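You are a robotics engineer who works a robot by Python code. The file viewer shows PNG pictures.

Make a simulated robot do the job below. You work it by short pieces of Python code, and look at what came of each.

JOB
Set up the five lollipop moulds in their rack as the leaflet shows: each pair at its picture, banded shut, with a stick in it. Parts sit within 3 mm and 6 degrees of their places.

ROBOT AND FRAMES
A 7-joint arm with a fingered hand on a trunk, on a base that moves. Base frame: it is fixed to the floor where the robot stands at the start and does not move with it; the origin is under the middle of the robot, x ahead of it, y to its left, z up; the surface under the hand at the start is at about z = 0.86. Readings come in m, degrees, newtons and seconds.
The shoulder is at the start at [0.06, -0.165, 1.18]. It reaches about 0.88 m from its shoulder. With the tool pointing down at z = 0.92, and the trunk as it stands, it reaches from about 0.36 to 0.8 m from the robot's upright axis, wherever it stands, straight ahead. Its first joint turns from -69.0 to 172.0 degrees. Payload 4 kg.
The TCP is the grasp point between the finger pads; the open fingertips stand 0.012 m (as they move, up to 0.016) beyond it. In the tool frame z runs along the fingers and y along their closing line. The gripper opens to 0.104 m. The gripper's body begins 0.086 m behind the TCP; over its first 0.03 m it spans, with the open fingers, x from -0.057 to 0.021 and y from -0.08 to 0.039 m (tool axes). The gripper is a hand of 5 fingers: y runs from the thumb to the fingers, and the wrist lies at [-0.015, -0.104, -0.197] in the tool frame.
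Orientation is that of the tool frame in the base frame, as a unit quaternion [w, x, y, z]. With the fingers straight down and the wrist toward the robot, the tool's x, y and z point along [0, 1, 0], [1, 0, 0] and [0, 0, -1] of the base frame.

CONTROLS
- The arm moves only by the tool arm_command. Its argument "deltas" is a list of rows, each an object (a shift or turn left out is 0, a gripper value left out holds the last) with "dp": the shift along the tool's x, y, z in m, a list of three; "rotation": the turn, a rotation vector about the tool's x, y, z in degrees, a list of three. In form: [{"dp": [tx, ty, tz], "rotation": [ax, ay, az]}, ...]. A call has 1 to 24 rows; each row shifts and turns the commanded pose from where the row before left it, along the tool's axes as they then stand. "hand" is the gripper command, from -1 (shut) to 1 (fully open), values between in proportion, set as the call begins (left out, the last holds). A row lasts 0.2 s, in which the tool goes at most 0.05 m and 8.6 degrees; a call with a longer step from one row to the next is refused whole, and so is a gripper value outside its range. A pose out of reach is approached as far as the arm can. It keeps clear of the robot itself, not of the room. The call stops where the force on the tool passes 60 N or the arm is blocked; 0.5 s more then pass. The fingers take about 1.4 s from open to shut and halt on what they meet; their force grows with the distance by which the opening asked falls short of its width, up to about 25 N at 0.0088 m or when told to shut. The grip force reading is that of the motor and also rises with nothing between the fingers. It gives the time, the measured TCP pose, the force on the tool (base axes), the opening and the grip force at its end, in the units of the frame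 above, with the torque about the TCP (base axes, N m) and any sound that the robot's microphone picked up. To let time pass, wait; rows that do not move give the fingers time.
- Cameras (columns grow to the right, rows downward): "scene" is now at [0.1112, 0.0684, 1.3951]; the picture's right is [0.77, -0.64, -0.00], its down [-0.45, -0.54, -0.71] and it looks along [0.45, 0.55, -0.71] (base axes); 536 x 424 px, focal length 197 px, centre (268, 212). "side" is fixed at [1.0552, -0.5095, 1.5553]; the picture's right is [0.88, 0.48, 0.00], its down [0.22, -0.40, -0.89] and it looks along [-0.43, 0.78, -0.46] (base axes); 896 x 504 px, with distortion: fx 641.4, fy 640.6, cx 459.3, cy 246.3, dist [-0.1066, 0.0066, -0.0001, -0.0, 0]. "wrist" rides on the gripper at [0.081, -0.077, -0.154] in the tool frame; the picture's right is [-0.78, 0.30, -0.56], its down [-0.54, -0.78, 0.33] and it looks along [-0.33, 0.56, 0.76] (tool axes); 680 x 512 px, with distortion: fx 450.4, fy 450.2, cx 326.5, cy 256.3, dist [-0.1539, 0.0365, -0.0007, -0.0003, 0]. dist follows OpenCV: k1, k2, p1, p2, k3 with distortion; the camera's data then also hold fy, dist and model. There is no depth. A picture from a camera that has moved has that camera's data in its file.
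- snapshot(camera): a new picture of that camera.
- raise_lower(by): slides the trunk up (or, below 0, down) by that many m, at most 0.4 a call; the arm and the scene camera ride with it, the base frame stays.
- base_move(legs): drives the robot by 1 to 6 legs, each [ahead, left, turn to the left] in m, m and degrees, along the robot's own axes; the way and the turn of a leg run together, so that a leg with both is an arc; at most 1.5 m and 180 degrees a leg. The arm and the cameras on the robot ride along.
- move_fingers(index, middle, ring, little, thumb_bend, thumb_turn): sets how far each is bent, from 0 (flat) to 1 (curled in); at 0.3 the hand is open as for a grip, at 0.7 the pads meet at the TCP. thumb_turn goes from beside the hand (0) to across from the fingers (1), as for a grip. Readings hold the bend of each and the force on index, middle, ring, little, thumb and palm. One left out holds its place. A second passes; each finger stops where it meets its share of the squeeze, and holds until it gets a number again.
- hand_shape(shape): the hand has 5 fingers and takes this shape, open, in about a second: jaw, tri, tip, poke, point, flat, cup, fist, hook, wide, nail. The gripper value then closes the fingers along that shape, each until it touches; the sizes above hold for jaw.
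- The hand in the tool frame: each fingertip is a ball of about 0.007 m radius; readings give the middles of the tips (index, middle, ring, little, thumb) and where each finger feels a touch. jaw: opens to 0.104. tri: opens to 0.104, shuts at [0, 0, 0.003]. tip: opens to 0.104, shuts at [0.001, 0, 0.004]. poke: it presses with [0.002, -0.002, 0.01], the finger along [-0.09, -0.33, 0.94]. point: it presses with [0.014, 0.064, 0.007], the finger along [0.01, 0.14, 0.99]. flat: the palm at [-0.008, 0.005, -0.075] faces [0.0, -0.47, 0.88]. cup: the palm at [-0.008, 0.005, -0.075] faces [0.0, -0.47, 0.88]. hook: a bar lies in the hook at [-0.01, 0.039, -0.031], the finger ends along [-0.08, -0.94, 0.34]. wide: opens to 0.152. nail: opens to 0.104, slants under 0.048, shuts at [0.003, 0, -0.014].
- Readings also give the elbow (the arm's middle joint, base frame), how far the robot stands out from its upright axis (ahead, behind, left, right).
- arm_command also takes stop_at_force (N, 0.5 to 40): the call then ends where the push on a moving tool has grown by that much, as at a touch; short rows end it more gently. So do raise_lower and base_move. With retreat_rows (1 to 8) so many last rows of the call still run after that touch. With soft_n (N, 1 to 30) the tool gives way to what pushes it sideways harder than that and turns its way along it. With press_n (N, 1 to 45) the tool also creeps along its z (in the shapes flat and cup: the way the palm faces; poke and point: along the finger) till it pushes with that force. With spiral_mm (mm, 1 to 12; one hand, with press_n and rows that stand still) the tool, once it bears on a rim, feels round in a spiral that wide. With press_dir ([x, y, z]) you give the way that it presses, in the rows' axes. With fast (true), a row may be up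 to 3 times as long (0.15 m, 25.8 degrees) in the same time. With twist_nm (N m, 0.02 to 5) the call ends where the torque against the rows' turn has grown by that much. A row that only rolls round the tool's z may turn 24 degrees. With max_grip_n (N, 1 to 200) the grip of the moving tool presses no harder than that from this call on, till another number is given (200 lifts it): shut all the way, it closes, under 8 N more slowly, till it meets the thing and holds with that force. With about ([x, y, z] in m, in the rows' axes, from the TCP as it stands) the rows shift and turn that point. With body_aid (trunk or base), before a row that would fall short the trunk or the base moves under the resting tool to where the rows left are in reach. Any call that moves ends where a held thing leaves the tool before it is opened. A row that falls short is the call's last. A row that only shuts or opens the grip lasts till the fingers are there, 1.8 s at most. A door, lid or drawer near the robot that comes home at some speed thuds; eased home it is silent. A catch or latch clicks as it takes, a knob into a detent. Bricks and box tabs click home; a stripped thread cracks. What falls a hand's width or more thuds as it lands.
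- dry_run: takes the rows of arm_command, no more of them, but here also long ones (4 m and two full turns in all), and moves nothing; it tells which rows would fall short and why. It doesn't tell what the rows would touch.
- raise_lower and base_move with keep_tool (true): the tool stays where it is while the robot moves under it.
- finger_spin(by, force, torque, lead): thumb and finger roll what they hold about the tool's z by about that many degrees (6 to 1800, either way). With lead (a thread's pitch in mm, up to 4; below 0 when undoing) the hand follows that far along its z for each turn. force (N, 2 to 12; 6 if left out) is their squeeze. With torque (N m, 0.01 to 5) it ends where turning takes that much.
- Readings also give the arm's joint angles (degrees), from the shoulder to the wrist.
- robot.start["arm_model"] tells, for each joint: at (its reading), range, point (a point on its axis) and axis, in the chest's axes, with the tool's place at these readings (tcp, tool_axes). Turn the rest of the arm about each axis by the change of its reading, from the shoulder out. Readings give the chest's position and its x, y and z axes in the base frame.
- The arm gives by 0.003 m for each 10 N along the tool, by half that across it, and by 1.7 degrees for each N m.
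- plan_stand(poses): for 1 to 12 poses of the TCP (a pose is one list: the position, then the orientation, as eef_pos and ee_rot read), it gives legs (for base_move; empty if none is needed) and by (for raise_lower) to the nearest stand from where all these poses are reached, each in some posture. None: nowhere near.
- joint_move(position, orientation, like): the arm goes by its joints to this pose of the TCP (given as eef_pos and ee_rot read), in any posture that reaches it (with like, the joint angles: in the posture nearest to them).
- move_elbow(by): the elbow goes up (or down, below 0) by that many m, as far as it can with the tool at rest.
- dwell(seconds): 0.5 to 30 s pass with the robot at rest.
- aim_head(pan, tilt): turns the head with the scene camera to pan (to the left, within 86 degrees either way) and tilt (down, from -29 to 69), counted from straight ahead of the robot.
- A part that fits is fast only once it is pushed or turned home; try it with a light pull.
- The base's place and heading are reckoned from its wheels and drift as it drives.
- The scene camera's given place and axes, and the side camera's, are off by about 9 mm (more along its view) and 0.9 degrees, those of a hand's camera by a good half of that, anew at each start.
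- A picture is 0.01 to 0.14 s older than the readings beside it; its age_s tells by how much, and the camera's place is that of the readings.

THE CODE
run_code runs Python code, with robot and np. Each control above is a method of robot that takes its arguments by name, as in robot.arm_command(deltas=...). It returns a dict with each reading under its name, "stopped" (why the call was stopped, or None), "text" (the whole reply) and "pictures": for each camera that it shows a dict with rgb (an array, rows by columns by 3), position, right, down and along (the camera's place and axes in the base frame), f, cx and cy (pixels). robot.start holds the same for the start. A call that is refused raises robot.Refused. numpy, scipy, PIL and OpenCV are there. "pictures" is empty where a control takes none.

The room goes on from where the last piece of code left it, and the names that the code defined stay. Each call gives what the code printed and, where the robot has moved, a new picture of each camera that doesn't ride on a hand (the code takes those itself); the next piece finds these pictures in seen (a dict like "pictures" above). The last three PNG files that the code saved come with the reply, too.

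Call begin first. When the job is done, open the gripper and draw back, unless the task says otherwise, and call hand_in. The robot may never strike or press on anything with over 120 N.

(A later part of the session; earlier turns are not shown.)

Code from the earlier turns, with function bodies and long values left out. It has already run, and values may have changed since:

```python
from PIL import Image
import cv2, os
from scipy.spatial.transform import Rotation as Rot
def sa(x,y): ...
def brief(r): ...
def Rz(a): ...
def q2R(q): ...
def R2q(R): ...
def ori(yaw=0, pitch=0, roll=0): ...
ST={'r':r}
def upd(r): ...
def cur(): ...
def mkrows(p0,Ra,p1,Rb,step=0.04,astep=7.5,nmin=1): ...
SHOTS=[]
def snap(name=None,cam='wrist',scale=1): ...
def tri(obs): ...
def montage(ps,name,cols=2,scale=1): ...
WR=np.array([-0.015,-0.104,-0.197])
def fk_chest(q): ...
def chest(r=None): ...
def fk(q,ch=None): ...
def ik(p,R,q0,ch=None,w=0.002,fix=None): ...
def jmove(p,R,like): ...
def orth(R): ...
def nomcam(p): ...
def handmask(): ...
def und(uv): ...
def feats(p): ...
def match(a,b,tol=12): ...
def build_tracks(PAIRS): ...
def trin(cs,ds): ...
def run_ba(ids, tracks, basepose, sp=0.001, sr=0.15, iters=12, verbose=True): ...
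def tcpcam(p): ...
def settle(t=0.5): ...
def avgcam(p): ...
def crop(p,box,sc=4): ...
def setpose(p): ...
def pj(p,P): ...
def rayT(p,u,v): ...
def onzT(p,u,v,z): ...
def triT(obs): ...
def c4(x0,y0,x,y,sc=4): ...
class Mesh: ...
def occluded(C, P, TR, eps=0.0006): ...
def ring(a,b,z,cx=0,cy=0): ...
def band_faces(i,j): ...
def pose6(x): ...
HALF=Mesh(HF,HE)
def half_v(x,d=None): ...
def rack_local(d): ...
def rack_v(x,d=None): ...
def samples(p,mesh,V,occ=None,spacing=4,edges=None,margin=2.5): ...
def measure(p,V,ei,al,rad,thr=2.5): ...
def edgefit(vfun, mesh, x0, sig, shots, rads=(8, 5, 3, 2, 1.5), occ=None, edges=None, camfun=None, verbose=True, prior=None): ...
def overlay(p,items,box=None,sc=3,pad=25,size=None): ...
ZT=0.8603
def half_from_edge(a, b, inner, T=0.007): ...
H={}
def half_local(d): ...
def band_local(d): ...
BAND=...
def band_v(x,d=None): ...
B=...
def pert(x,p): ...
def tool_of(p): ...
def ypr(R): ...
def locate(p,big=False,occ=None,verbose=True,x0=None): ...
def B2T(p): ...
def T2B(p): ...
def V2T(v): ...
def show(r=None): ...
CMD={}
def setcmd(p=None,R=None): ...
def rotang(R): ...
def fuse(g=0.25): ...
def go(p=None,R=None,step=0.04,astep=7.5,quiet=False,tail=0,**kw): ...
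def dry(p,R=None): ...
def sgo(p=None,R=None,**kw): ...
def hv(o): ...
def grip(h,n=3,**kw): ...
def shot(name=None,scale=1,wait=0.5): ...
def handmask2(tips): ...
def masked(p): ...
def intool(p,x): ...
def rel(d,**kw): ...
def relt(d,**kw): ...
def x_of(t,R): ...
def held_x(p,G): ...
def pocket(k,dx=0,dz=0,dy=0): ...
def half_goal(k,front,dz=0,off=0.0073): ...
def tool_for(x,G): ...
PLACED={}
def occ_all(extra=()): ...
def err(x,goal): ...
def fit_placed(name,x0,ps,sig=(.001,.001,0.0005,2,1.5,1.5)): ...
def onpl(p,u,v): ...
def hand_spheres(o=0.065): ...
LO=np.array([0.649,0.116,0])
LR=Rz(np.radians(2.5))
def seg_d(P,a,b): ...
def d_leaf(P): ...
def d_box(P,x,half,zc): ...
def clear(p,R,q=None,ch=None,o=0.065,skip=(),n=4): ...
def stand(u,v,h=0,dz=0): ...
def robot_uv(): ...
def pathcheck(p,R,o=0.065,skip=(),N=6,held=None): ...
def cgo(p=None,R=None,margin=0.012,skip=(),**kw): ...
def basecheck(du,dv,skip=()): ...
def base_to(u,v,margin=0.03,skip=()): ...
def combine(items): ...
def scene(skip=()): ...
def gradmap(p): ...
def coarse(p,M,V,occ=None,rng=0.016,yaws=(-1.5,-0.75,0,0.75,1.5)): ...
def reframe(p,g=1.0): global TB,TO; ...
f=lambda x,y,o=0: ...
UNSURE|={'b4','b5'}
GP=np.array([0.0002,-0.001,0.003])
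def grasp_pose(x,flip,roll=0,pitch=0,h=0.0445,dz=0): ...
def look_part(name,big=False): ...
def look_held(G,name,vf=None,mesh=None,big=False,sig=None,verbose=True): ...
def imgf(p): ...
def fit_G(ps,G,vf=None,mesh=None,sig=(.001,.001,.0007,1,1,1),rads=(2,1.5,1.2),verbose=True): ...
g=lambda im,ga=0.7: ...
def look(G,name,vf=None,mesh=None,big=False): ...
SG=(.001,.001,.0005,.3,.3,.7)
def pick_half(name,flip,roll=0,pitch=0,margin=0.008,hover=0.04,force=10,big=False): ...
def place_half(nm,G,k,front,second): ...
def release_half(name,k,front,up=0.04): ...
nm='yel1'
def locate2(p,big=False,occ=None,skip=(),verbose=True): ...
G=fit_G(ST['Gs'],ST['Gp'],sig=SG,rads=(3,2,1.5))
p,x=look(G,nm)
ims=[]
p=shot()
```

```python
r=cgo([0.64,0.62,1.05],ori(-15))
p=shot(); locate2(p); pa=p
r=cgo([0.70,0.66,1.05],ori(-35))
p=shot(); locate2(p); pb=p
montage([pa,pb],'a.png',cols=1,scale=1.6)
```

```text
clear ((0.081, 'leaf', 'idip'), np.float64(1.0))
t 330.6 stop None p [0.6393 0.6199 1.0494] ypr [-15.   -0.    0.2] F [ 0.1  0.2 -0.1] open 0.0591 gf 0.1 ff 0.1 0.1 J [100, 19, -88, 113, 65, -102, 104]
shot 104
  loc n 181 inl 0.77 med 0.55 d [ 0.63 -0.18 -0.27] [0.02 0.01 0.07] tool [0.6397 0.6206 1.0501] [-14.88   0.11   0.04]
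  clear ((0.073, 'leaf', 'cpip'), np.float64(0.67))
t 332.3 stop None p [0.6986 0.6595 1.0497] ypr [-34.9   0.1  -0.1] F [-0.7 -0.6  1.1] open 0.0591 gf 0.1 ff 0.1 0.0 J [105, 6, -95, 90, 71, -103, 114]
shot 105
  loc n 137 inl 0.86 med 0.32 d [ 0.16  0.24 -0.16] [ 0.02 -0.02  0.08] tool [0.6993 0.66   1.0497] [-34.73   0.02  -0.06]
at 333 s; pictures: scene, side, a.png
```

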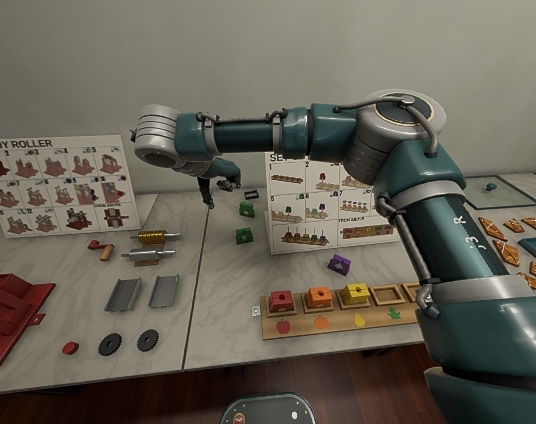

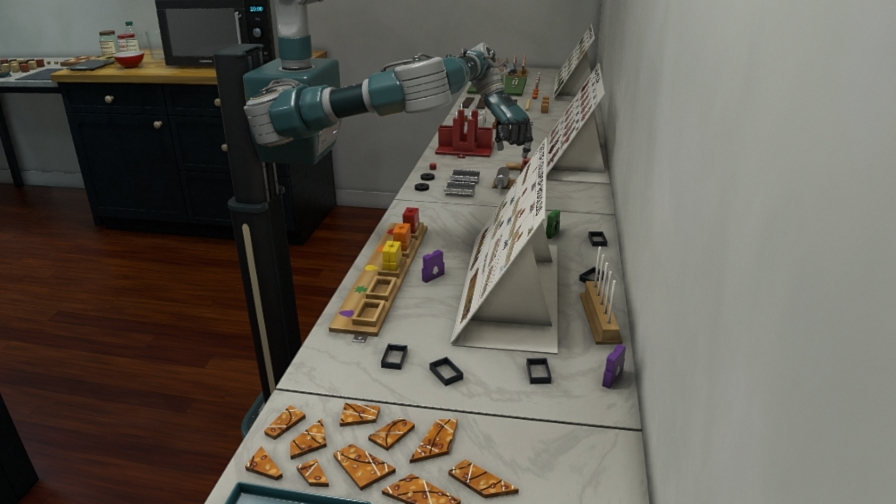

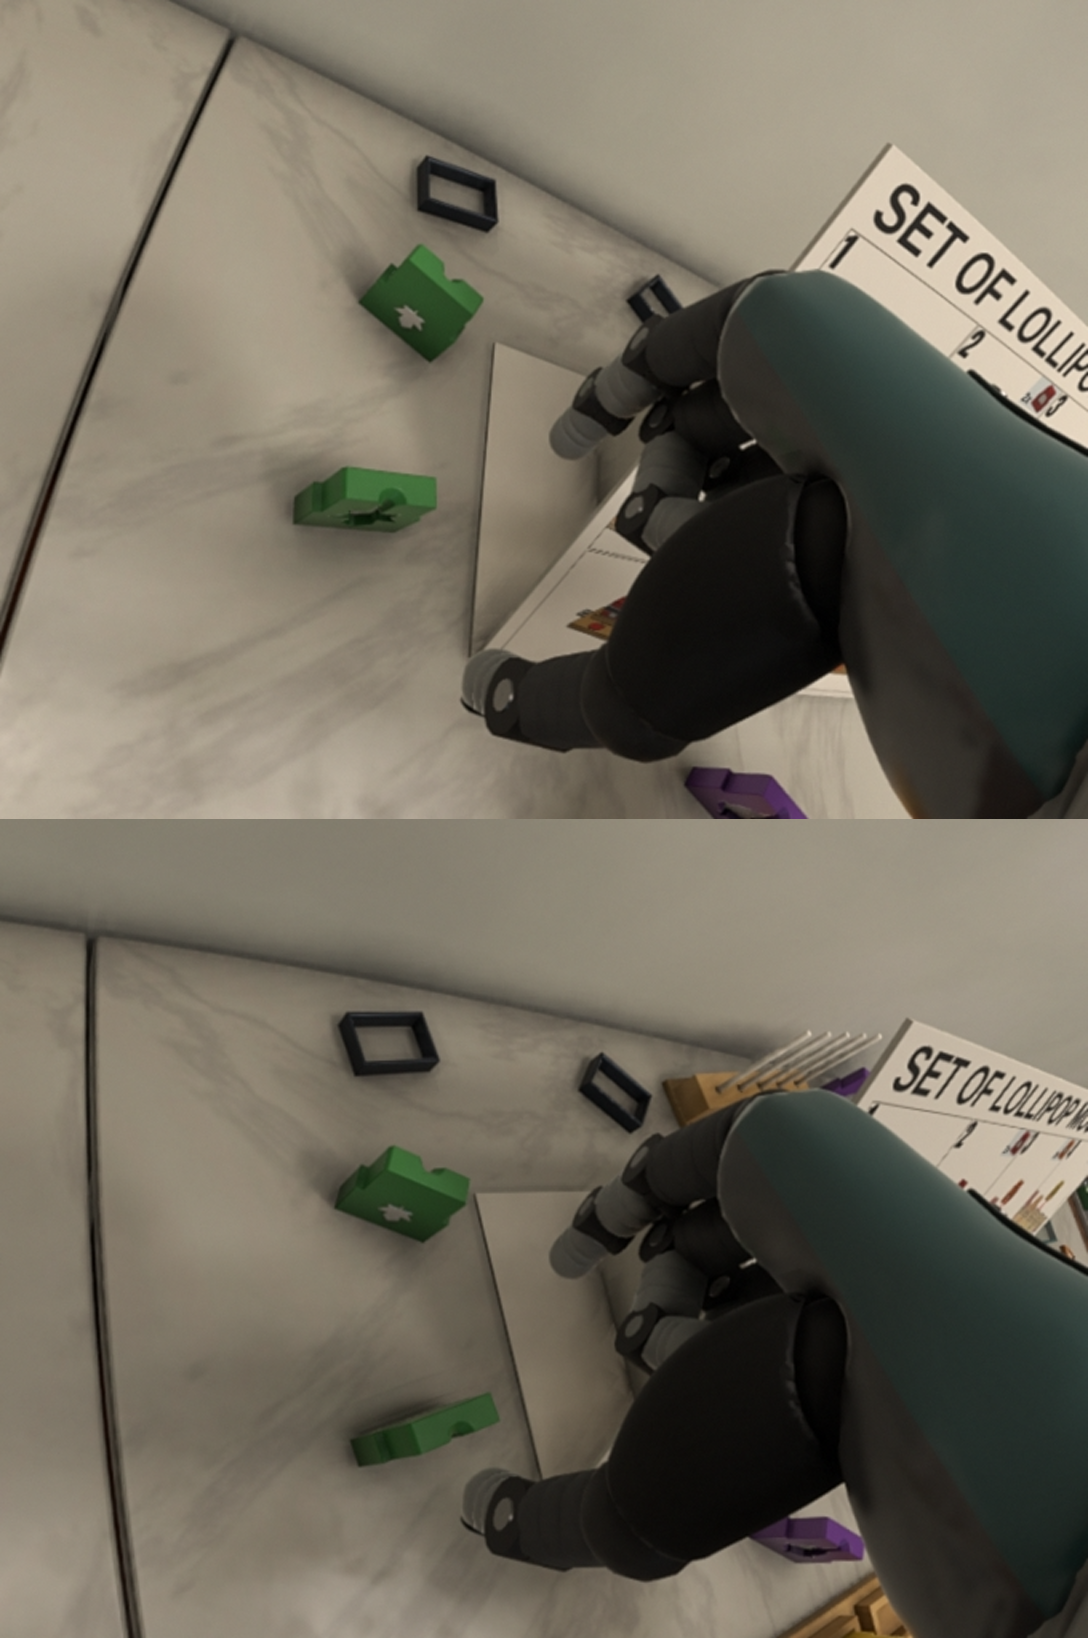

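```python
H['grn2']=half_from_edge(onzT(pa,*f(359,301),ZT),onzT(pa,*f(432,362),ZT),False)
x,info=edgefit(lambda x:half_v(x),HALF,H['grn2'],[.003,.003,0,5,0,0],[pa,pb],rads=(4,3,2,1.5,1.2)); H['grn2']=x; print(x)
c4_=[onzT(pb,*f(*q,819),ZT+0.013) for q in [(348,1012),(424,1011),(440,1052),(362,1056)]]; print(np.array(c4_))
B['b4']=np.r_[np.mean(c4_,0)[:2],ZT,np.degrees(np.arctan2(*(c4_[0]-c4_[1])[1::-1])),0,0]
BD=np.array([0.0265,0.0176,0.024,0.0150,0.013])
for k in ('b4','b5'):
    x,info=edgefit(lambda x:band_v(x),BAND,B[k],[.004,.004,0,8,0,0],[pa,pb,SHOTS[51]],rads=(4,3,2,1.5,1.2)); print(k,B[k],x); B[k]=x
UNSURE.clear()
Image.fromarray(overlay(pb,[scene()],box=(150,50,600,450),sc=3)).save('a.png')
def trygrasp(p,R,stands,skip=(),o=0.066,seeds=None):
    out=[]
    for st in stands:
        ch=stand(*st); yaw=ypr(R)[0]
        for q0 in seeds or ([95,30,-95,90,80,-80,np.clip(80-yaw*1.2,-160,160)],[115,20,-110,80,90,-80,np.clip(80-yaw*1.2,-160,160)]):
            qq,e=ik(p,R,q0,ch)
            if e<0.5: out.append((clear(p,R,qq,ch,o,skip,n=2),st,qq.round()))
    return sorted(out,key=lambda t:-t[0][0][0])[:2]
for nm_,flip in (('grn1',False),('grn1',True),('grn2',False),('grn2',True)):
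    for roll in (-40,-25,0,25):
        p_,R_=grasp_pose(H[nm_],flip,roll)
        print(nm_,flip,round(ypr(R_)[0]),roll,(p_+R_@WR).round(2),clear(p_,R_,skip=(nm_,),n=2),trygrasp(p_,R_,[(0.16,0.58),(0.18,0.8),(0.18,0.8,0,0.15)],skip=(nm_,))[:1])
```

```text
fit n 115 / 123 med 0.17 inl 0.93
[   0.8098    0.6044    0.8603 -111.5741    0.        0.    ]
[[0.9307 0.6141 0.8733]
 [0.9412 0.562  0.8733]
 [0.9124 0.5557 0.8733]
 [0.9017 0.609  0.8733]]
fit n 186 / 203 med 0.26 inl 0.83
b4 [  0.9215   0.5852   0.8603 101.3923   0.       0.    ] [  0.9182   0.5861   0.8603 100.8489   0.       0.    ]
fit n 143 / 146 med 0.33 inl 0.82
b5 [ 0.906   0.407   0.8603 52.      0.      0.    ] [ 0.9056  0.4032  0.8603 53.1856  0.      0.    ]
grn1 False 100 -40 [0.59 0.49 1.07] [(0.017, 'leaf', 'tmcp'), (0.029, 'red2', 'cam')] [([(0.017, 'leaf', 'tmcp'), (0.029, 'red2', 'cam')], (0.16, 0.58), array([ 70.,  43., -87., 113.,  58., -35., -36.]))]
grn1 False 100 -25 [0.64 0.5  1.09] [(0.018, 'leaf', 'tbase'), (0.036, 'table', 'itip')] [([(0.018, 'leaf', 'tbase'), (0.036, 'table', 'itip')], (0.16, 0.58), array([ 75.,  39., -87., 105.,  83., -44., -45.]))]
grn1 False 100 0 [0.72 0.52 1.1 ] [(-0.017, 'leaf', 'wrist'), (0.035, 'table', 'itip')] [([(-0.017, 'leaf', 'wrist'), (0.035, 'table', 'itip')], (0.16, 0.58), array([ 75.,  29., -80.,  84., 105., -66., -52.]))]
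grn1 False 100 25 [0.81 0.53 1.08] [(-0.043, 'leaf', 'wrist'), (0.036, 'table', 'itip')] [([(-0.043, 'leaf', 'wrist'), (0.036, 'table', 'itip')], (0.16, 0.58), array([ 74.,  15., -76.,  55., 116., -90., -54.]))]
grn1 True -80 -40 [0.79 0.74 1.07] [(0.017, 'leaf', 'ipip'), (0.036, 'table', 'itip')] [([(0.016, 'leaf', 'ipip'), (0.036, 'table', 'itip')], (0.18, 0.8), array([  96.,   18., -124.,   69.,   96., -114.,  111.]))]
grn1 True -80 -25 [0.74 0.73 1.09] [(0.015, 'leaf', 'ipip'), (0.036, 'table', 'itip')] [([(0.015, 'leaf', 'ipip'), (0.036, 'table', 'itip')], (0.16, 0.58), array([  92.,   -9., -116.,   50.,   98., -114.,  126.]))]
grn1 True -80 0 [0.66 0.71 1.1 ] [(0.013, 'leaf', 'ipip'), (0.035, 'table', 'itip')] [([(0.013, 'leaf', 'ipip'), (0.035, 'table', 'itip')], (0.16, 0.58), array([  94.,    2., -109.,   79.,   82., -106.,  155.]))]
grn1 True -80 25 [0.58 0.7  1.08] [(0.011, 'leaf', 'ipip'), (0.036, 'table', 'itip')] [([(0.01, 'leaf', 'ipip'), (0.036, 'table', 'itip')], (0.18, 0.8), array([  96.,   44., -116.,  122.,   49.,  -98.,  171.]))]
grn2 False -112 -40 [0.96 0.66 1.07] [(-0.068, 'wall', 'cam'), (-0.007, 'leaf', 'ipip')] []
grn2 False -112 -25 [0.91 0.67 1.09] [(-0.047, 'wall', 'cam'), (-0.006, 'leaf', 'ipip')] []
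grn2 False -112 0 [0.83 0.71 1.1 ] [(0.001, 'leaf', 'ipip'), (0.008, 'wall', 'cam')] [([(0.0, 'leaf', 'ipip'), (0.008, 'wall', 'cam')], (0.18, 0.8), array([  91.,   19., -108.,   56.,   81., -107.,  147.]))]
grn2 False -112 25 [0.76 0.74 1.08] [(0.008, 'leaf', 'ipip'), (0.028, 'grn1', 'cpip')] [([(0.008, 'leaf', 'ipip'), (0.028, 'grn1', 'cpip')], (0.16, 0.58), array([  85.,  -11., -105.,   41.,   67., -108.,  171.]))]
grn2 True 68 -40 [0.66 0.55 1.07] [(0.006, 'leaf', 'flange'), (0.036, 'table', 'itip')] [([(0.006, 'leaf', 'flange'), (0.036, 'table', 'itip')], (0.16, 0.58), array([ 77.,  29., -92.,  95.,  35., -47.,   5.]))]
grn2 True 68 -25 [0.71 0.53 1.09] [(-0.02, 'leaf', 'flange'), (0.036, 'table', 'itip')] [([(-0.02, 'leaf', 'flange'), (0.036, 'table', 'itip')], (0.16, 0.58), array([ 81.,  28., -92.,  87.,  62., -43.,  -8.]))]
grn2 True 68 0 [0.79 0.5  1.1 ] [(-0.058, 'leaf', 'wrist'), (0.035, 'table', 'itip')] [([(-0.058, 'leaf', 'wrist'), (0.035, 'table', 'itip')], (0.16, 0.58), array([ 77.,  23., -79.,  66.,  95., -57., -32.]))]
grn2 True 68 25 [0.86 0.47 1.08] [(-0.032, 'leaf', 'cam'), (0.036, 'table', 'itip')] [([(-0.034, 'leaf', 'fore'), (0.036, 'table', 'itip')], (0.16, 0.58), array([ 79.,   8., -80.,  27., 122., -78., -49.]))]
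at 333 s; pictures: a.png
```

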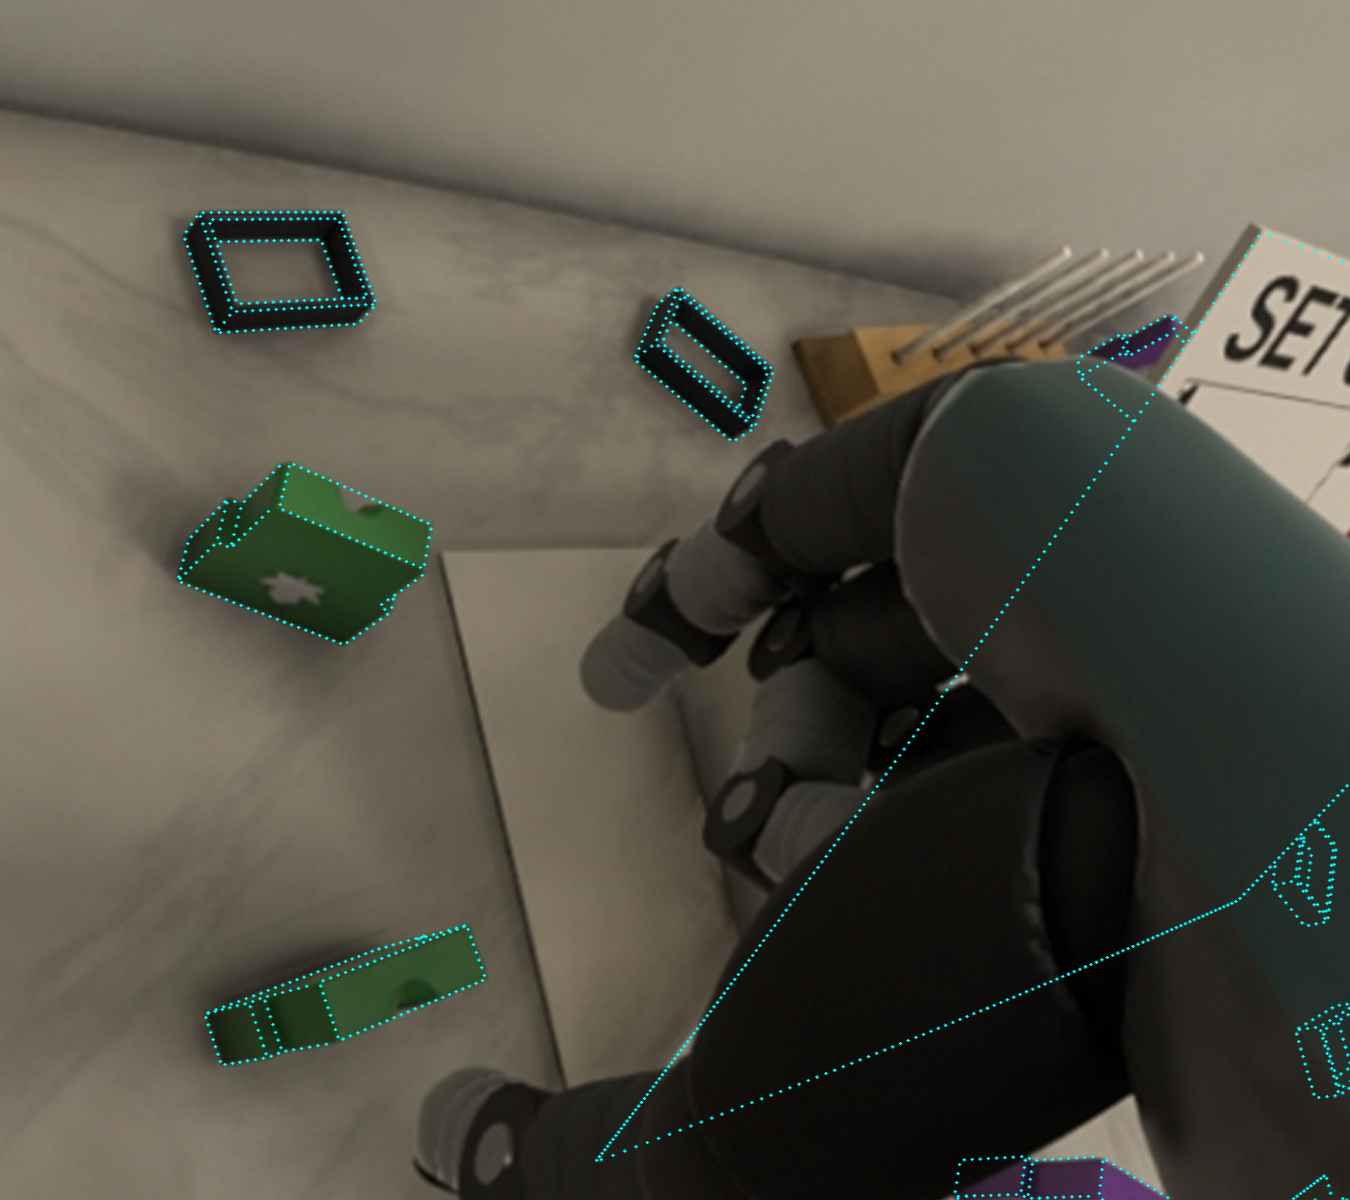

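```python
def d_tri(P,a,b,c):
    n=np.cross(b-a,c-a);n/=np.linalg.norm(n);d=(P-a)@n;Q=P-d[:,None]*n
    ins=np.ones(len(P),bool)
    for u,v in((a,b),(b,c),(c,a)): ins&=np.cross(v-u,Q-u)@n>=0
    return np.where(ins,np.abs(d),np.min([seg_d(P,a,b),seg_d(P,b,c),seg_d(P,c,a)],0))
def d_leaf(P):
    Q=(P-LO)@LR; A=lambda *x:np.array(x,float)
    uz=Q[:,[0,2]]; dv=np.maximum(np.maximum(-Q[:,1],Q[:,1]-0.42),0)
    d=[np.hypot(seg_d(uz,(0.001,0.864),(0.152,1.125)),dv)-0.003,np.hypot(seg_d(uz,(0,0.862),(0.195,0.862)),dv)-0.002]
    for v in (0.06,0.085,0.335,0.36): d.append(d_tri(Q,A(0.02,v,0.86),A(0.187,v,0.86),A(0.135,v,1.095))-0.003)
    return np.min(d,0)
print('gusset',(onzT(SHOTS[50],*f(272,168),0.863)-LO)@LR,(onzT(pa,*f(598,455),0.863)-LO)@LR)
def grasp_pose(x,flip,roll=0,pitch=0,h=0.0445,dz=0):
    if flip in ('T+','T-'):
        R=ori(x[3]+(90 if flip=='T+' else -90),pitch=pitch,roll=roll); xo=ori(x[3]+(90 if flip=='T+' else -90))[:,0]*0.0125
        return np.array([x[0],x[1],x[2]+0.049+dz])+xo-R@GP,R
    R=ori(x[3]+(180 if flip else 0),pitch=pitch,roll=roll); return np.array([x[0],x[1],x[2]+h+dz])-R@GP,R
def pick_half(name,flip,roll=0,pitch=0,margin=0.008,hover=0.04,force=10,big=False,o0=None):
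    thick=flip in('T+','T-'); o0=o0 or (0.036 if thick else 0.066)
    if abs(ST['r']['opening']-o0)>0.004: grip(hv(o0),n=2)
    cgo(*grasp_pose(H[name],flip,roll,pitch,dz=hover),skip=(name,),margin=margin,step=0.03)
    p,x=look_part(name,big)
    if big: reframe(p)
    r=cgo(*grasp_pose(x,flip,roll,pitch),skip=(name,),margin=margin,step=0.008,stop_at_force=5)
    if r['stopped']: raise RuntimeError('touched on the way down')
    p,x=look_part(name); t,R=grasp_pose(x,flip,roll,pitch)
    print('  residual',((t-CMD['p'])*1000).round(2))
    if np.linalg.norm(t-CMD['p'])>0.0006: go(t,R,quiet=True)
    G=(R.T@(x[:3]-t),R.T@pose6(x)[1])
    grip(hv(0.022 if thick else 0.054),n=2); r=grip(-1,n=5,max_grip_n=force)
    if not (0.007<r['opening']<0.016 if thick else 0.038<r['opening']<0.046): raise RuntimeError('odd opening')
    rel([0,0,0.03],step=0.008,quiet=True)
    p=shot(); G3=fit_G([p],G,sig=(.002,.002,.001,3,3,3),rads=(5,4,3,2,1.5)); G2=G3 if thick else fit_G([p],G,sig=SG,rads=(4,3,2,1.5)); ST['Gp']=G; ST['Gs']=[p]
    montage([p['rgb'],g(overlay(p,[(HALF,half_v(held_x(p,G2)))],sc=2.5,size=102))],'a.png')
    return G2
nm='grn2'
p_,R_=grasp_pose(H[nm],'T+'); print(ypr(R_),clear(p_,R_,o=0.036,skip=(nm,)),trygrasp(p_,R_,[(0.16,0.58)],skip=(nm,),o=0.036))
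r=grip(hv(0.036),n=2)
r=cgo([0.80,0.63,1.02],R_)
G=pick_half(nm,'T+')
```

```text
gusset [0.1821 0.0835 0.863 ] [0.1386 0.3347 0.863 ]
[-21.5741   0.       0.    ] [(0.038, 'leaf', 'palm2'), (0.04, 'table', 'itip'), (0.081, 'grn1', 'tmcp'), (0.1, 'wall', 'iprox')] [([(0.038, 'leaf', 'palm2'), (0.04, 'table', 'itip')], (0.16, 0.58), array([  93.,   11., -108.,   76.,   59.,  -75.,   96.])), ([(0.038, 'leaf', 'palm2'), (0.04, 'table', 'itip')], (0.16, 0.58), array([ 102.,    7., -121.,   76.,   69.,  -66.,  101.]))]
t 335.0 stop None p [0.6987 0.6595 1.0492] ypr [-34.8   0.1  -0.1] F [ 0.1  0.1 -0. ] open 0.0368 gf 0.1 ff 0.0 0.0 J [105, 6, -95, 90, 71, -103, 114]
   tips [0.0002, 0.0243, 0.0037] [-0.0006, -0.0249, 0.0019]
  clear ((0.027, 'leaf', 'cmcp'), np.float64(0.75))
t 336.2 stop None p [0.7987 0.6269 1.0194] ypr [-21.4  -0.2  -0.2] F [ 0.2 -0.2 -0.1] open 0.0371 gf 0.0 ff 0.0 0.0 J [100, 9, -98, 77, 64, -85, 90]
  clear ((0.029, 'leaf', 'palm'), np.float64(0.33))
t 337.3 stop None p [0.8139 0.6142 0.9517] ypr [-21.4  -0.2  -0.2] F [ 0.   0.1 -0.3] open 0.0371 gf 0.1 ff 0.0 0.0 J [94, 10, -102, 75, 59, -79, 91]
shot 106
  loc n 128 inl 0.89 med 0.15 d [ 0.64  0.77 -0.04] [0.   0.   0.03] tool [0.8148 0.6153 0.9515] [-21.38  -0.14  -0.18]
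  part grn2 n 81 inl 0.91 [   0.8099    0.6045    0.8603 -111.6789] d [0.1 0. ]
  clear ((0.036, 'leaf', 'palm2'), np.float64(0.5))
t 339.8 stop None p [0.8136 0.6153 0.914 ] ypr [-21.6   0.    0.2] F [-0.5  0.6  0.6] open 0.0371 gf 0.0 ff 0.0 0.0 J [92, 9, -104, 73, 57, -76, 94]
shot 107
  loc n 139 inl 0.93 med 0.26 d [ 0.69  0.98 -0.14] [0.01 0.01 0.03] tool [0.8145 0.6165 0.9135] [-21.65   0.08   0.13]
  part grn2 n 87 inl 0.89 [   0.8095    0.6048    0.8603 -111.0762] d [-0.4  0.3]
  residual [ 0.37 -0.59 -1.21]
t 342.5 stop None p [0.8139 0.6138 0.9123] ypr [-21.1   0.2   0.2] F [ 0. -0.  0.] open 0.0213 gf 0.0 ff 0.0 0.1 J [91, 10, -104, 74, 57, -76, 93]
   tips [0.0016, 0.0178, 0.0037] [-0.0003, -0.018, 0.0029]
t 344.6 stop None p [0.8143 0.6139 0.9121] ypr [-21.1   0.2   0.2] F [-0.  -0.1  0.1] open 0.011 gf 9.7 ff 8.6 8.7 J [91, 10, -104, 74, 57, -76, 93]
   tips [0.0014, 0.0116, 0.0046] [-0.0002, -0.0117, 0.0034]
shot 108
  G fit n 71 inl 0.78 G [-10.46  -1.01  52.18] d [ 1.84 -0.01  0.18] [2.53 2.14 0.74]
at 346 s; pictures: scene, side, a.png
```

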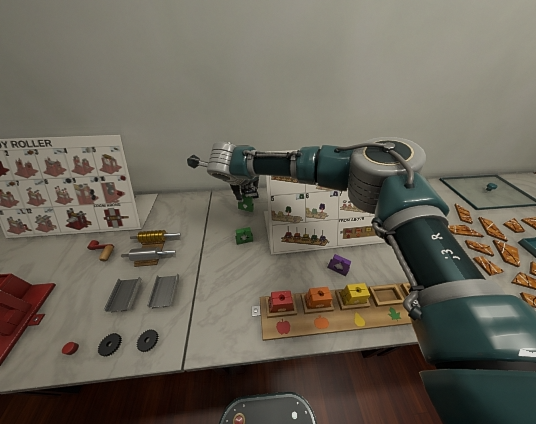

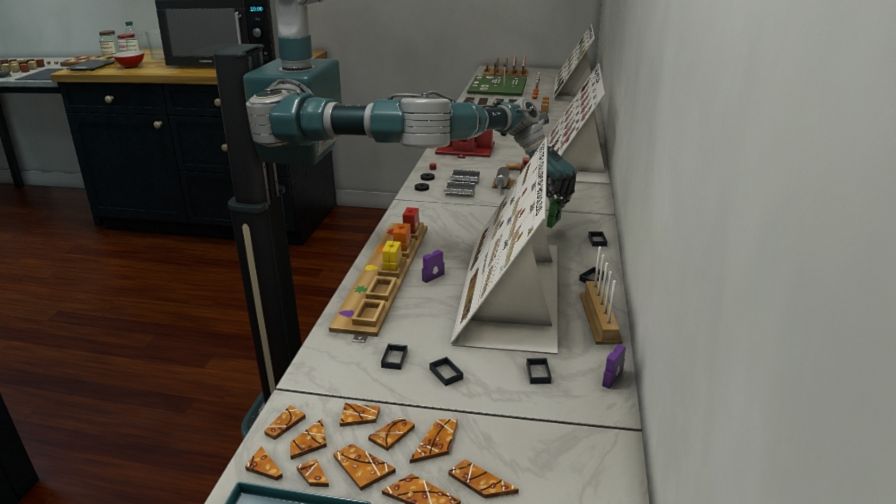

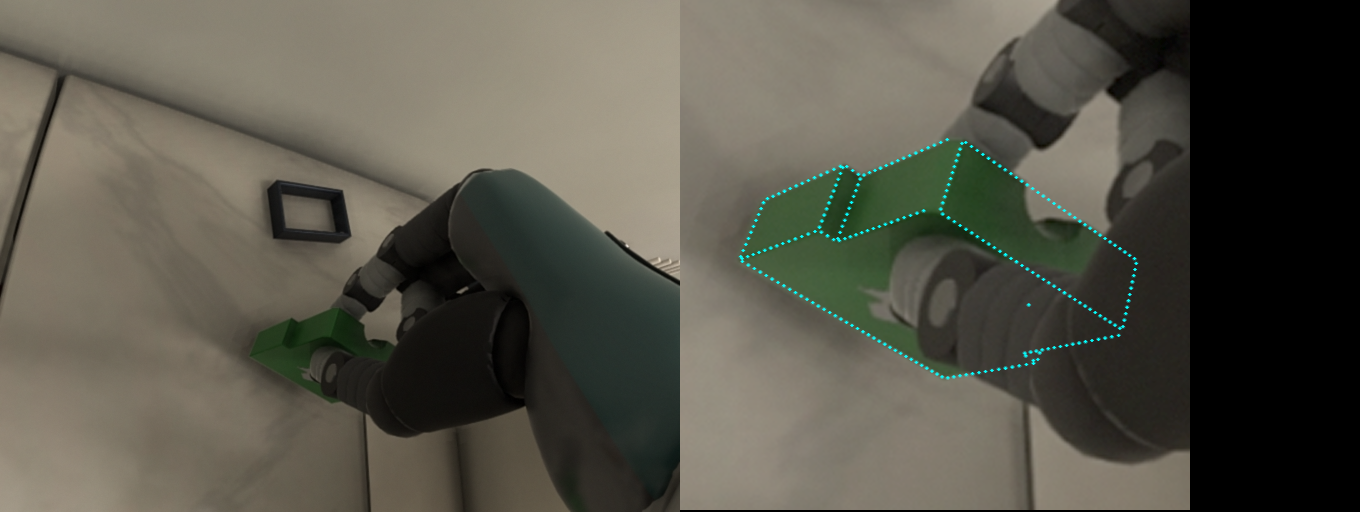

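```python
r=cgo([0.80,0.64,1.02],skip=(nm,),step=0.02)
r=cgo([0.62,0.62,1.04],ori(0),skip=(nm,),step=0.03,astep=6)
r=base_to(0.03,0.45,skip=(nm,))
r=cgo([0.475,0.27,1.02],ori(0),skip=(nm,),step=0.03,astep=6)
p=shot(); G2=fit_G([p],G,sig=(.002,.002,.001,3,3,3),rads=(5,4,3,2,1.5)); G=G2
p,x=look(G,nm,big=True); print(x)
montage([masked(p),g(overlay(p,[(HALF,half_v(x))],sc=2.5,size=102))],'a.png')
```

```text
clear ((0.035, 'leaf', 'palm'), np.float64(0.33))
t 347.7 stop None p [0.7997 0.6381 1.0194] ypr [-21.1   0.2   0.2] F [-0.4 -0.4 -1.3] open 0.011 gf 10.1 ff 8.6 8.4 J [100, 8, -99, 75, 65, -84, 90]
  clear ((0.025, 'leaf', 'cpip'), np.float64(0.43))
t 349.6 stop None p [0.6213 0.6186 1.0383] ypr [-0.1  0.   0. ] F [ 0.1  0.1 -1.4] open 0.0109 gf 10.1 ff 8.6 8.7 J [106, 24, -95, 120, 66, -88, 97]
  base clear (0.084, 'leaf', 'cpip')
t 352.5 stop None p [0.4903 0.4905 1.0394] ypr [-0.2  0.1  0.1] F [-0.1  0.1 -0.7] open 0.0109 gf 9.9 ff 8.6 8.6 J [106, 24, -95, 120, 66, -88, 97]
  robot [ 0.0187  0.447  -0.727 ]
  clear ((0.082, 'yel2', 'itip'), np.float64(0.75))
t 354.7 stop None p [0.4758 0.2697 1.0189] ypr [-0.1  0.1  0.1] F [-1.   1.  -1.3] open 0.0109 gf 9.9 ff 8.5 8.4 J [105, 67, -98, 134, 63, -76, 70]
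shot 109
  G fit n 74 inl 0.85 G [-8.   -1.4  52.29] d [ 2.45 -0.39  0.12] [ 0.16  2.62 -0.16]
shot 110
  loc n 1064 inl 0.89 med 0.16 d [4.32 2.53 0.49] [ 0.01 -0.01  0.31] tool [0.4788 0.2719 1.0203] [0.04 0.07 0.08]
[  0.4774   0.2639   0.9679 -90.6059   4.8219  -2.807 ]
at 356 s; pictures: scene, side, a.png
```

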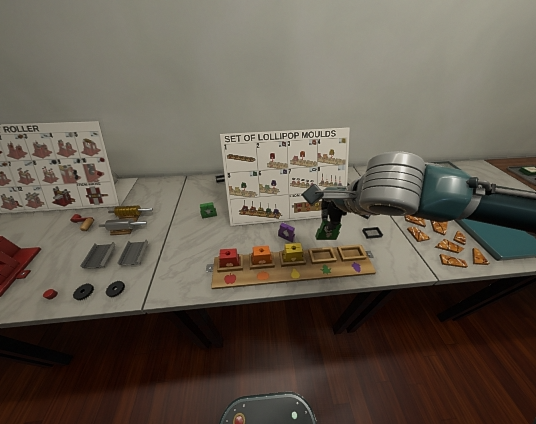

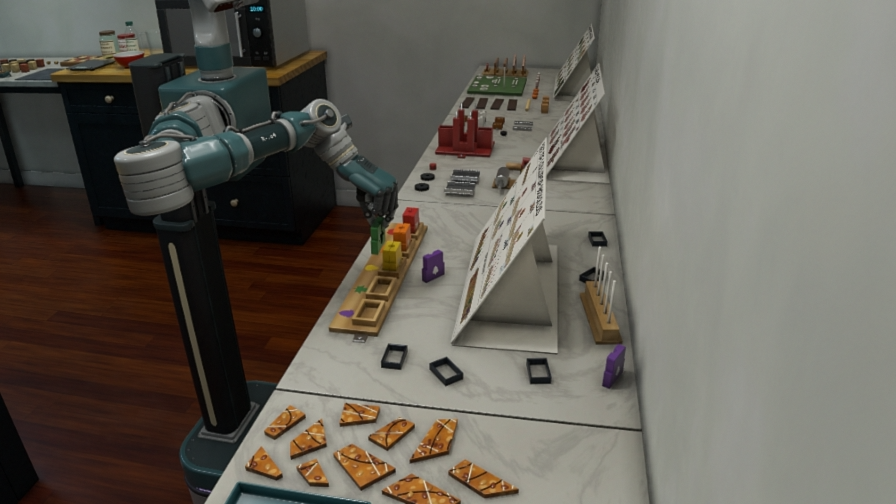

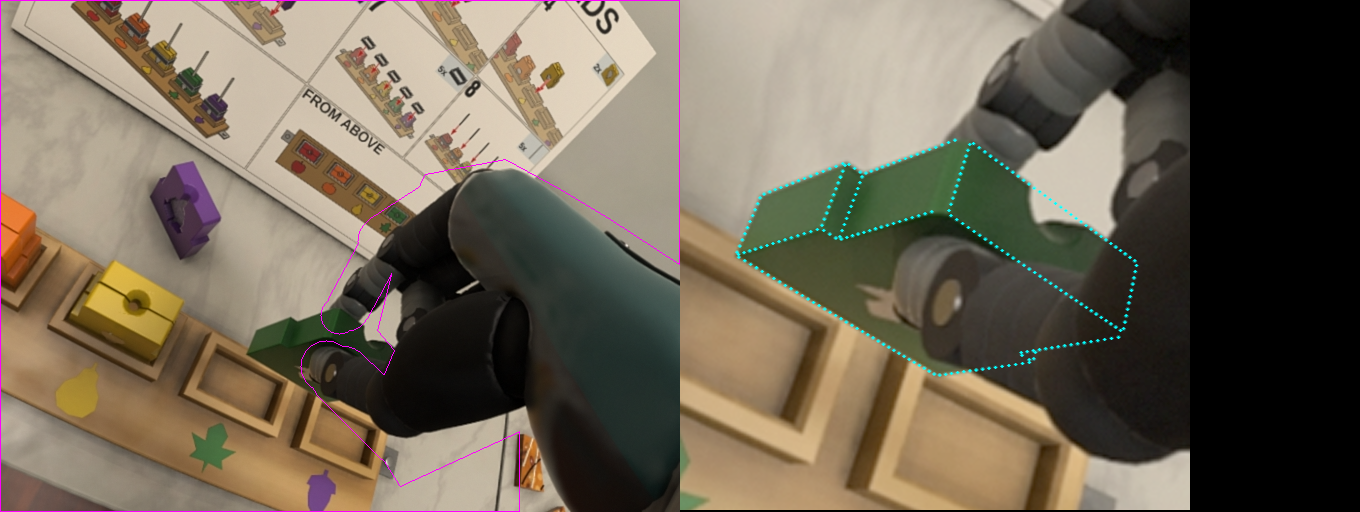

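```python
def track(G,name,sig=(.001,.001,.0005,1,1.5,1),vf=None,mesh=None,wait=0.5):
    vf=vf or half_v; mesh=mesh or HALF
    p=shot(wait=wait); locate2(p,skip=(name,),occ=vf(held_x(p,G))[mesh.tri]); setcmd(*tool_of(p))
    M,V=scene((name,)); t,R=tool_of(p); V0=vf(np.zeros(6)); piv=np.array([0,0,0.003])
    def Gof(x):
        dR=Rot.from_rotvec(np.radians(x[3:])).as_matrix(); return piv+dR@(G[0]-piv)+x[:3],dR@G[1]
    x,info=edgefit(lambda x:(V0@Gof(x)[1].T+Gof(x)[0])@R.T+t,mesh,np.zeros(6),sig,[p],rads=(4,3,2,1.5),occ=V[M.tri],verbose=False)
    print('  track n',info['n'],'inl %.2f'%info['inl'],'d',(x[:3]*1000).round(2),x[3:].round(2))
    G2=Gof(x) if info['inl']>0.6 else G
    return p,held_x(p,G2),G2
def place_half(nm,G,k,front,second,sig=(.001,.001,.0005,.4,.4,.7)):
    E=lambda x:err(x,half_goal(k,front,0,off=0))
    pair=tuple(n for n in H if n[:2]==nm[:2])
    cgo(*tool_for(half_goal(k,front,0.075,off=0.0105 if second else 0.0073),G),skip=(nm,),step=0.03,astep=6)
    p,x,G=track(G,nm,sig); print('  ',E(x)); ST['G']=G
    r=cgo(*tool_for(half_goal(k,front,0.019,off=0.0095 if second else 0.0068),G),skip=pair,margin=0.004,step=0.006,stop_at_force=3.5,quiet=True)
    if r['stopped']: raise RuntimeError('touch')
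    p,x,G=track(G,nm,np.array(sig)*[.4,.4,.4,.4,1,.4]); print('  ',E(x)); ST['G']=G; off=0.0070 if second else 0.0074
    for i in range(3):
        goal=half_goal(k,front,0.0165,off=off)
        r=go(*tool_for(goal,G),step=0.0015,stop_at_force=3.5,tail=1,quiet=True)
        p,x=look(G,nm); print('  ',E(x))
        if np.abs(err(x,goal)[0][:2]).max()<0.8: break
    r=go(*tool_for(half_goal(k,front,0.006,off=off),G),step=0.002,stop_at_force=3.5,tail=1,quiet=True)
    p,x=look(G,nm); print('  ',E(x))
    Image.fromarray(g(overlay(p,[(HALF,half_v(x)),scene((nm,))],sc=4,size=130))).save('c.png')
    if r['stopped']: raise RuntimeError('touch at the rim')
    r=go(*tool_for(half_goal(k,front,-0.0015,off=off+0.0001),G),step=0.0015,stop_at_force=3,tail=3,quiet=True)
    p,x=look(G,nm); print('  ',E(x))
    if E(x)[0][2]>2.2: raise RuntimeError('not down')
    return release_half(nm,k,front)
def release_half(name,k,front,up=0.04):
    o=ST['r']['opening']; grip(hv(o+0.007),n=2); grip(hv(o+0.019),n=2)
    PLACED[name]=half_goal(k,front); pair=tuple(n for n in PLACED if n[:2]==name[:2])
    rel([0,0,up],step=0.008,quiet=True)
    p=shot(); locate2(p,skip=pair,occ=np.concatenate([half_v(PLACED[n])[HALF.tri] for n in pair])); setcmd(*tool_of(p))
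    for n in pair:
        M,V=scene((n,)); x,info=edgefit(lambda x:half_v(x),HALF,PLACED[n],(.0007,.0007,0.0004,1,.7,.7),[p],rads=(3,2,1.5,1.2),occ=V[M.tri],verbose=False); PLACED[n]=x
        fr=np.cos(np.radians(x[3]+90))>0
        print('  placed',n,'n',info['n'],'inl %.2f'%info['inl'],err(x,half_goal(k,fr,off=0)))
    c=pj(p,pocket(k,dz=0.03))[0].astype(int); box=(c[0]-110,c[1]-110,c[0]+110,c[1]+110)
    montage([g(overlay(p,[],box=box,sc=3)),g(overlay(p,[scene()],box=box,sc=3))],'a.png'); return p
p=place_half(nm,G,3,True,False,sig=(.001,.001,.0005,1,2,1))
```

```text
clear ((0.074, 'yel2', 'itip'), np.float64(1.0))
t 357.0 stop None p [0.4732 0.2669 0.9988] ypr [ 1.7 -3.  -4.5] F [-0.3 -0.6 -0.5] open 0.0109 gf 10.6 ff 8.5 8.3 J [102, 68, -100, 138, 54, -77, 72]
shot 111
  loc n 1149 inl 0.89 med 0.18 d [-1.07 -0.39 -0.68] [-0.08 -0.04 -0.06] tool [0.4723 0.2673 0.9984] [ 1.74 -3.05 -4.62]
  track n 79 inl 0.89 d [-0.01 -0.02  0.05] [-0.15  0.59  0.45]
   (array([-6.72,  0.88, 74.52]), array([ 0.76, -0.55, -0.15]))
shot 112
  loc n 1114 inl 0.88 med 0.21 d [-0.57 -0.29 -0.1 ] [-0.05  0.03 -0.07] tool [0.4731 0.2672 0.9438] [ 1.8  -2.61 -5.34]
  track n 80 inl 0.88 d [ 0.13 -0.16  0.  ] [ 0.6  -0.09 -0.19]
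   (array([-6.91,  0.16, 20.07]), array([-0.07,  0.5 , -0.  ]))
shot 113
  loc n 1121 inl 0.87 med 0.21 d [-0.06  0.41 -0.85] [-0.03 -0.01 -0.11] tool [0.4723 0.2672 0.9397] [ 1.79 -2.6  -5.37]
   (array([-7.76,  0.09, 15.95]), array([-0.09,  0.51, -0.01]))
shot 114
  loc n 1154 inl 0.86 med 0.23 d [-0.77  0.09 -0.68] [-0.02  0.04 -0.03] tool [0.4716 0.2663 0.9293] [ 1.8  -3.04 -5.31]
   (array([-8.07, -0.73,  5.61]), array([-0.03,  0.07, -0.  ]))
shot 115
  loc n 1175 inl 0.86 med 0.24 d [-1.03 -0.83 -0.  ] [ 0.04 -0.05  0.  ] tool [0.4724 0.2672 0.9232] [ 1.79 -3.45 -5.31]
   (array([-6.91,  0.15, -0.51]), array([-0.02, -0.34, -0.01]))
t 367.4 stop None p [0.4733 0.2666 0.9228] ypr [ 1.8 -3.6 -5.4] F [ 0.2 -0.4  0.4] open 0.0168 gf 0.0 ff 0.1 0.0 J [94, 66, -108, 137, 38, -73, 79]
   tips [0.001, 0.0139, 0.0044] [0.0004, -0.0154, 0.0031]
t 368.7 stop None p [0.4732 0.2664 0.9229] ypr [ 1.8 -3.6 -5.4] F [-0.1  0.1  0.1] open 0.0329 gf 0.1 ff 0.0 0.1 J [94, 66, -108, 137, 38, -73, 79]
   tips [-0.0002, 0.0229, 0.004] [0.0, -0.0234, 0.0029]
shot 116
  loc n 1057 inl 0.88 med 0.19 d [-0.63 -0.36 -0.6 ] [-0.02  0.02 -0.02] tool [0.4725 0.267  0.9626] [ 1.79 -3.5  -5.34]
  placed grn2 n 63 inl 0.86 (array([-6.32,  0.33,  0.15]), array([0.18, 0.62, 0.96]))
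at 371 s; pictures: scene, side, c.png, a.png
```

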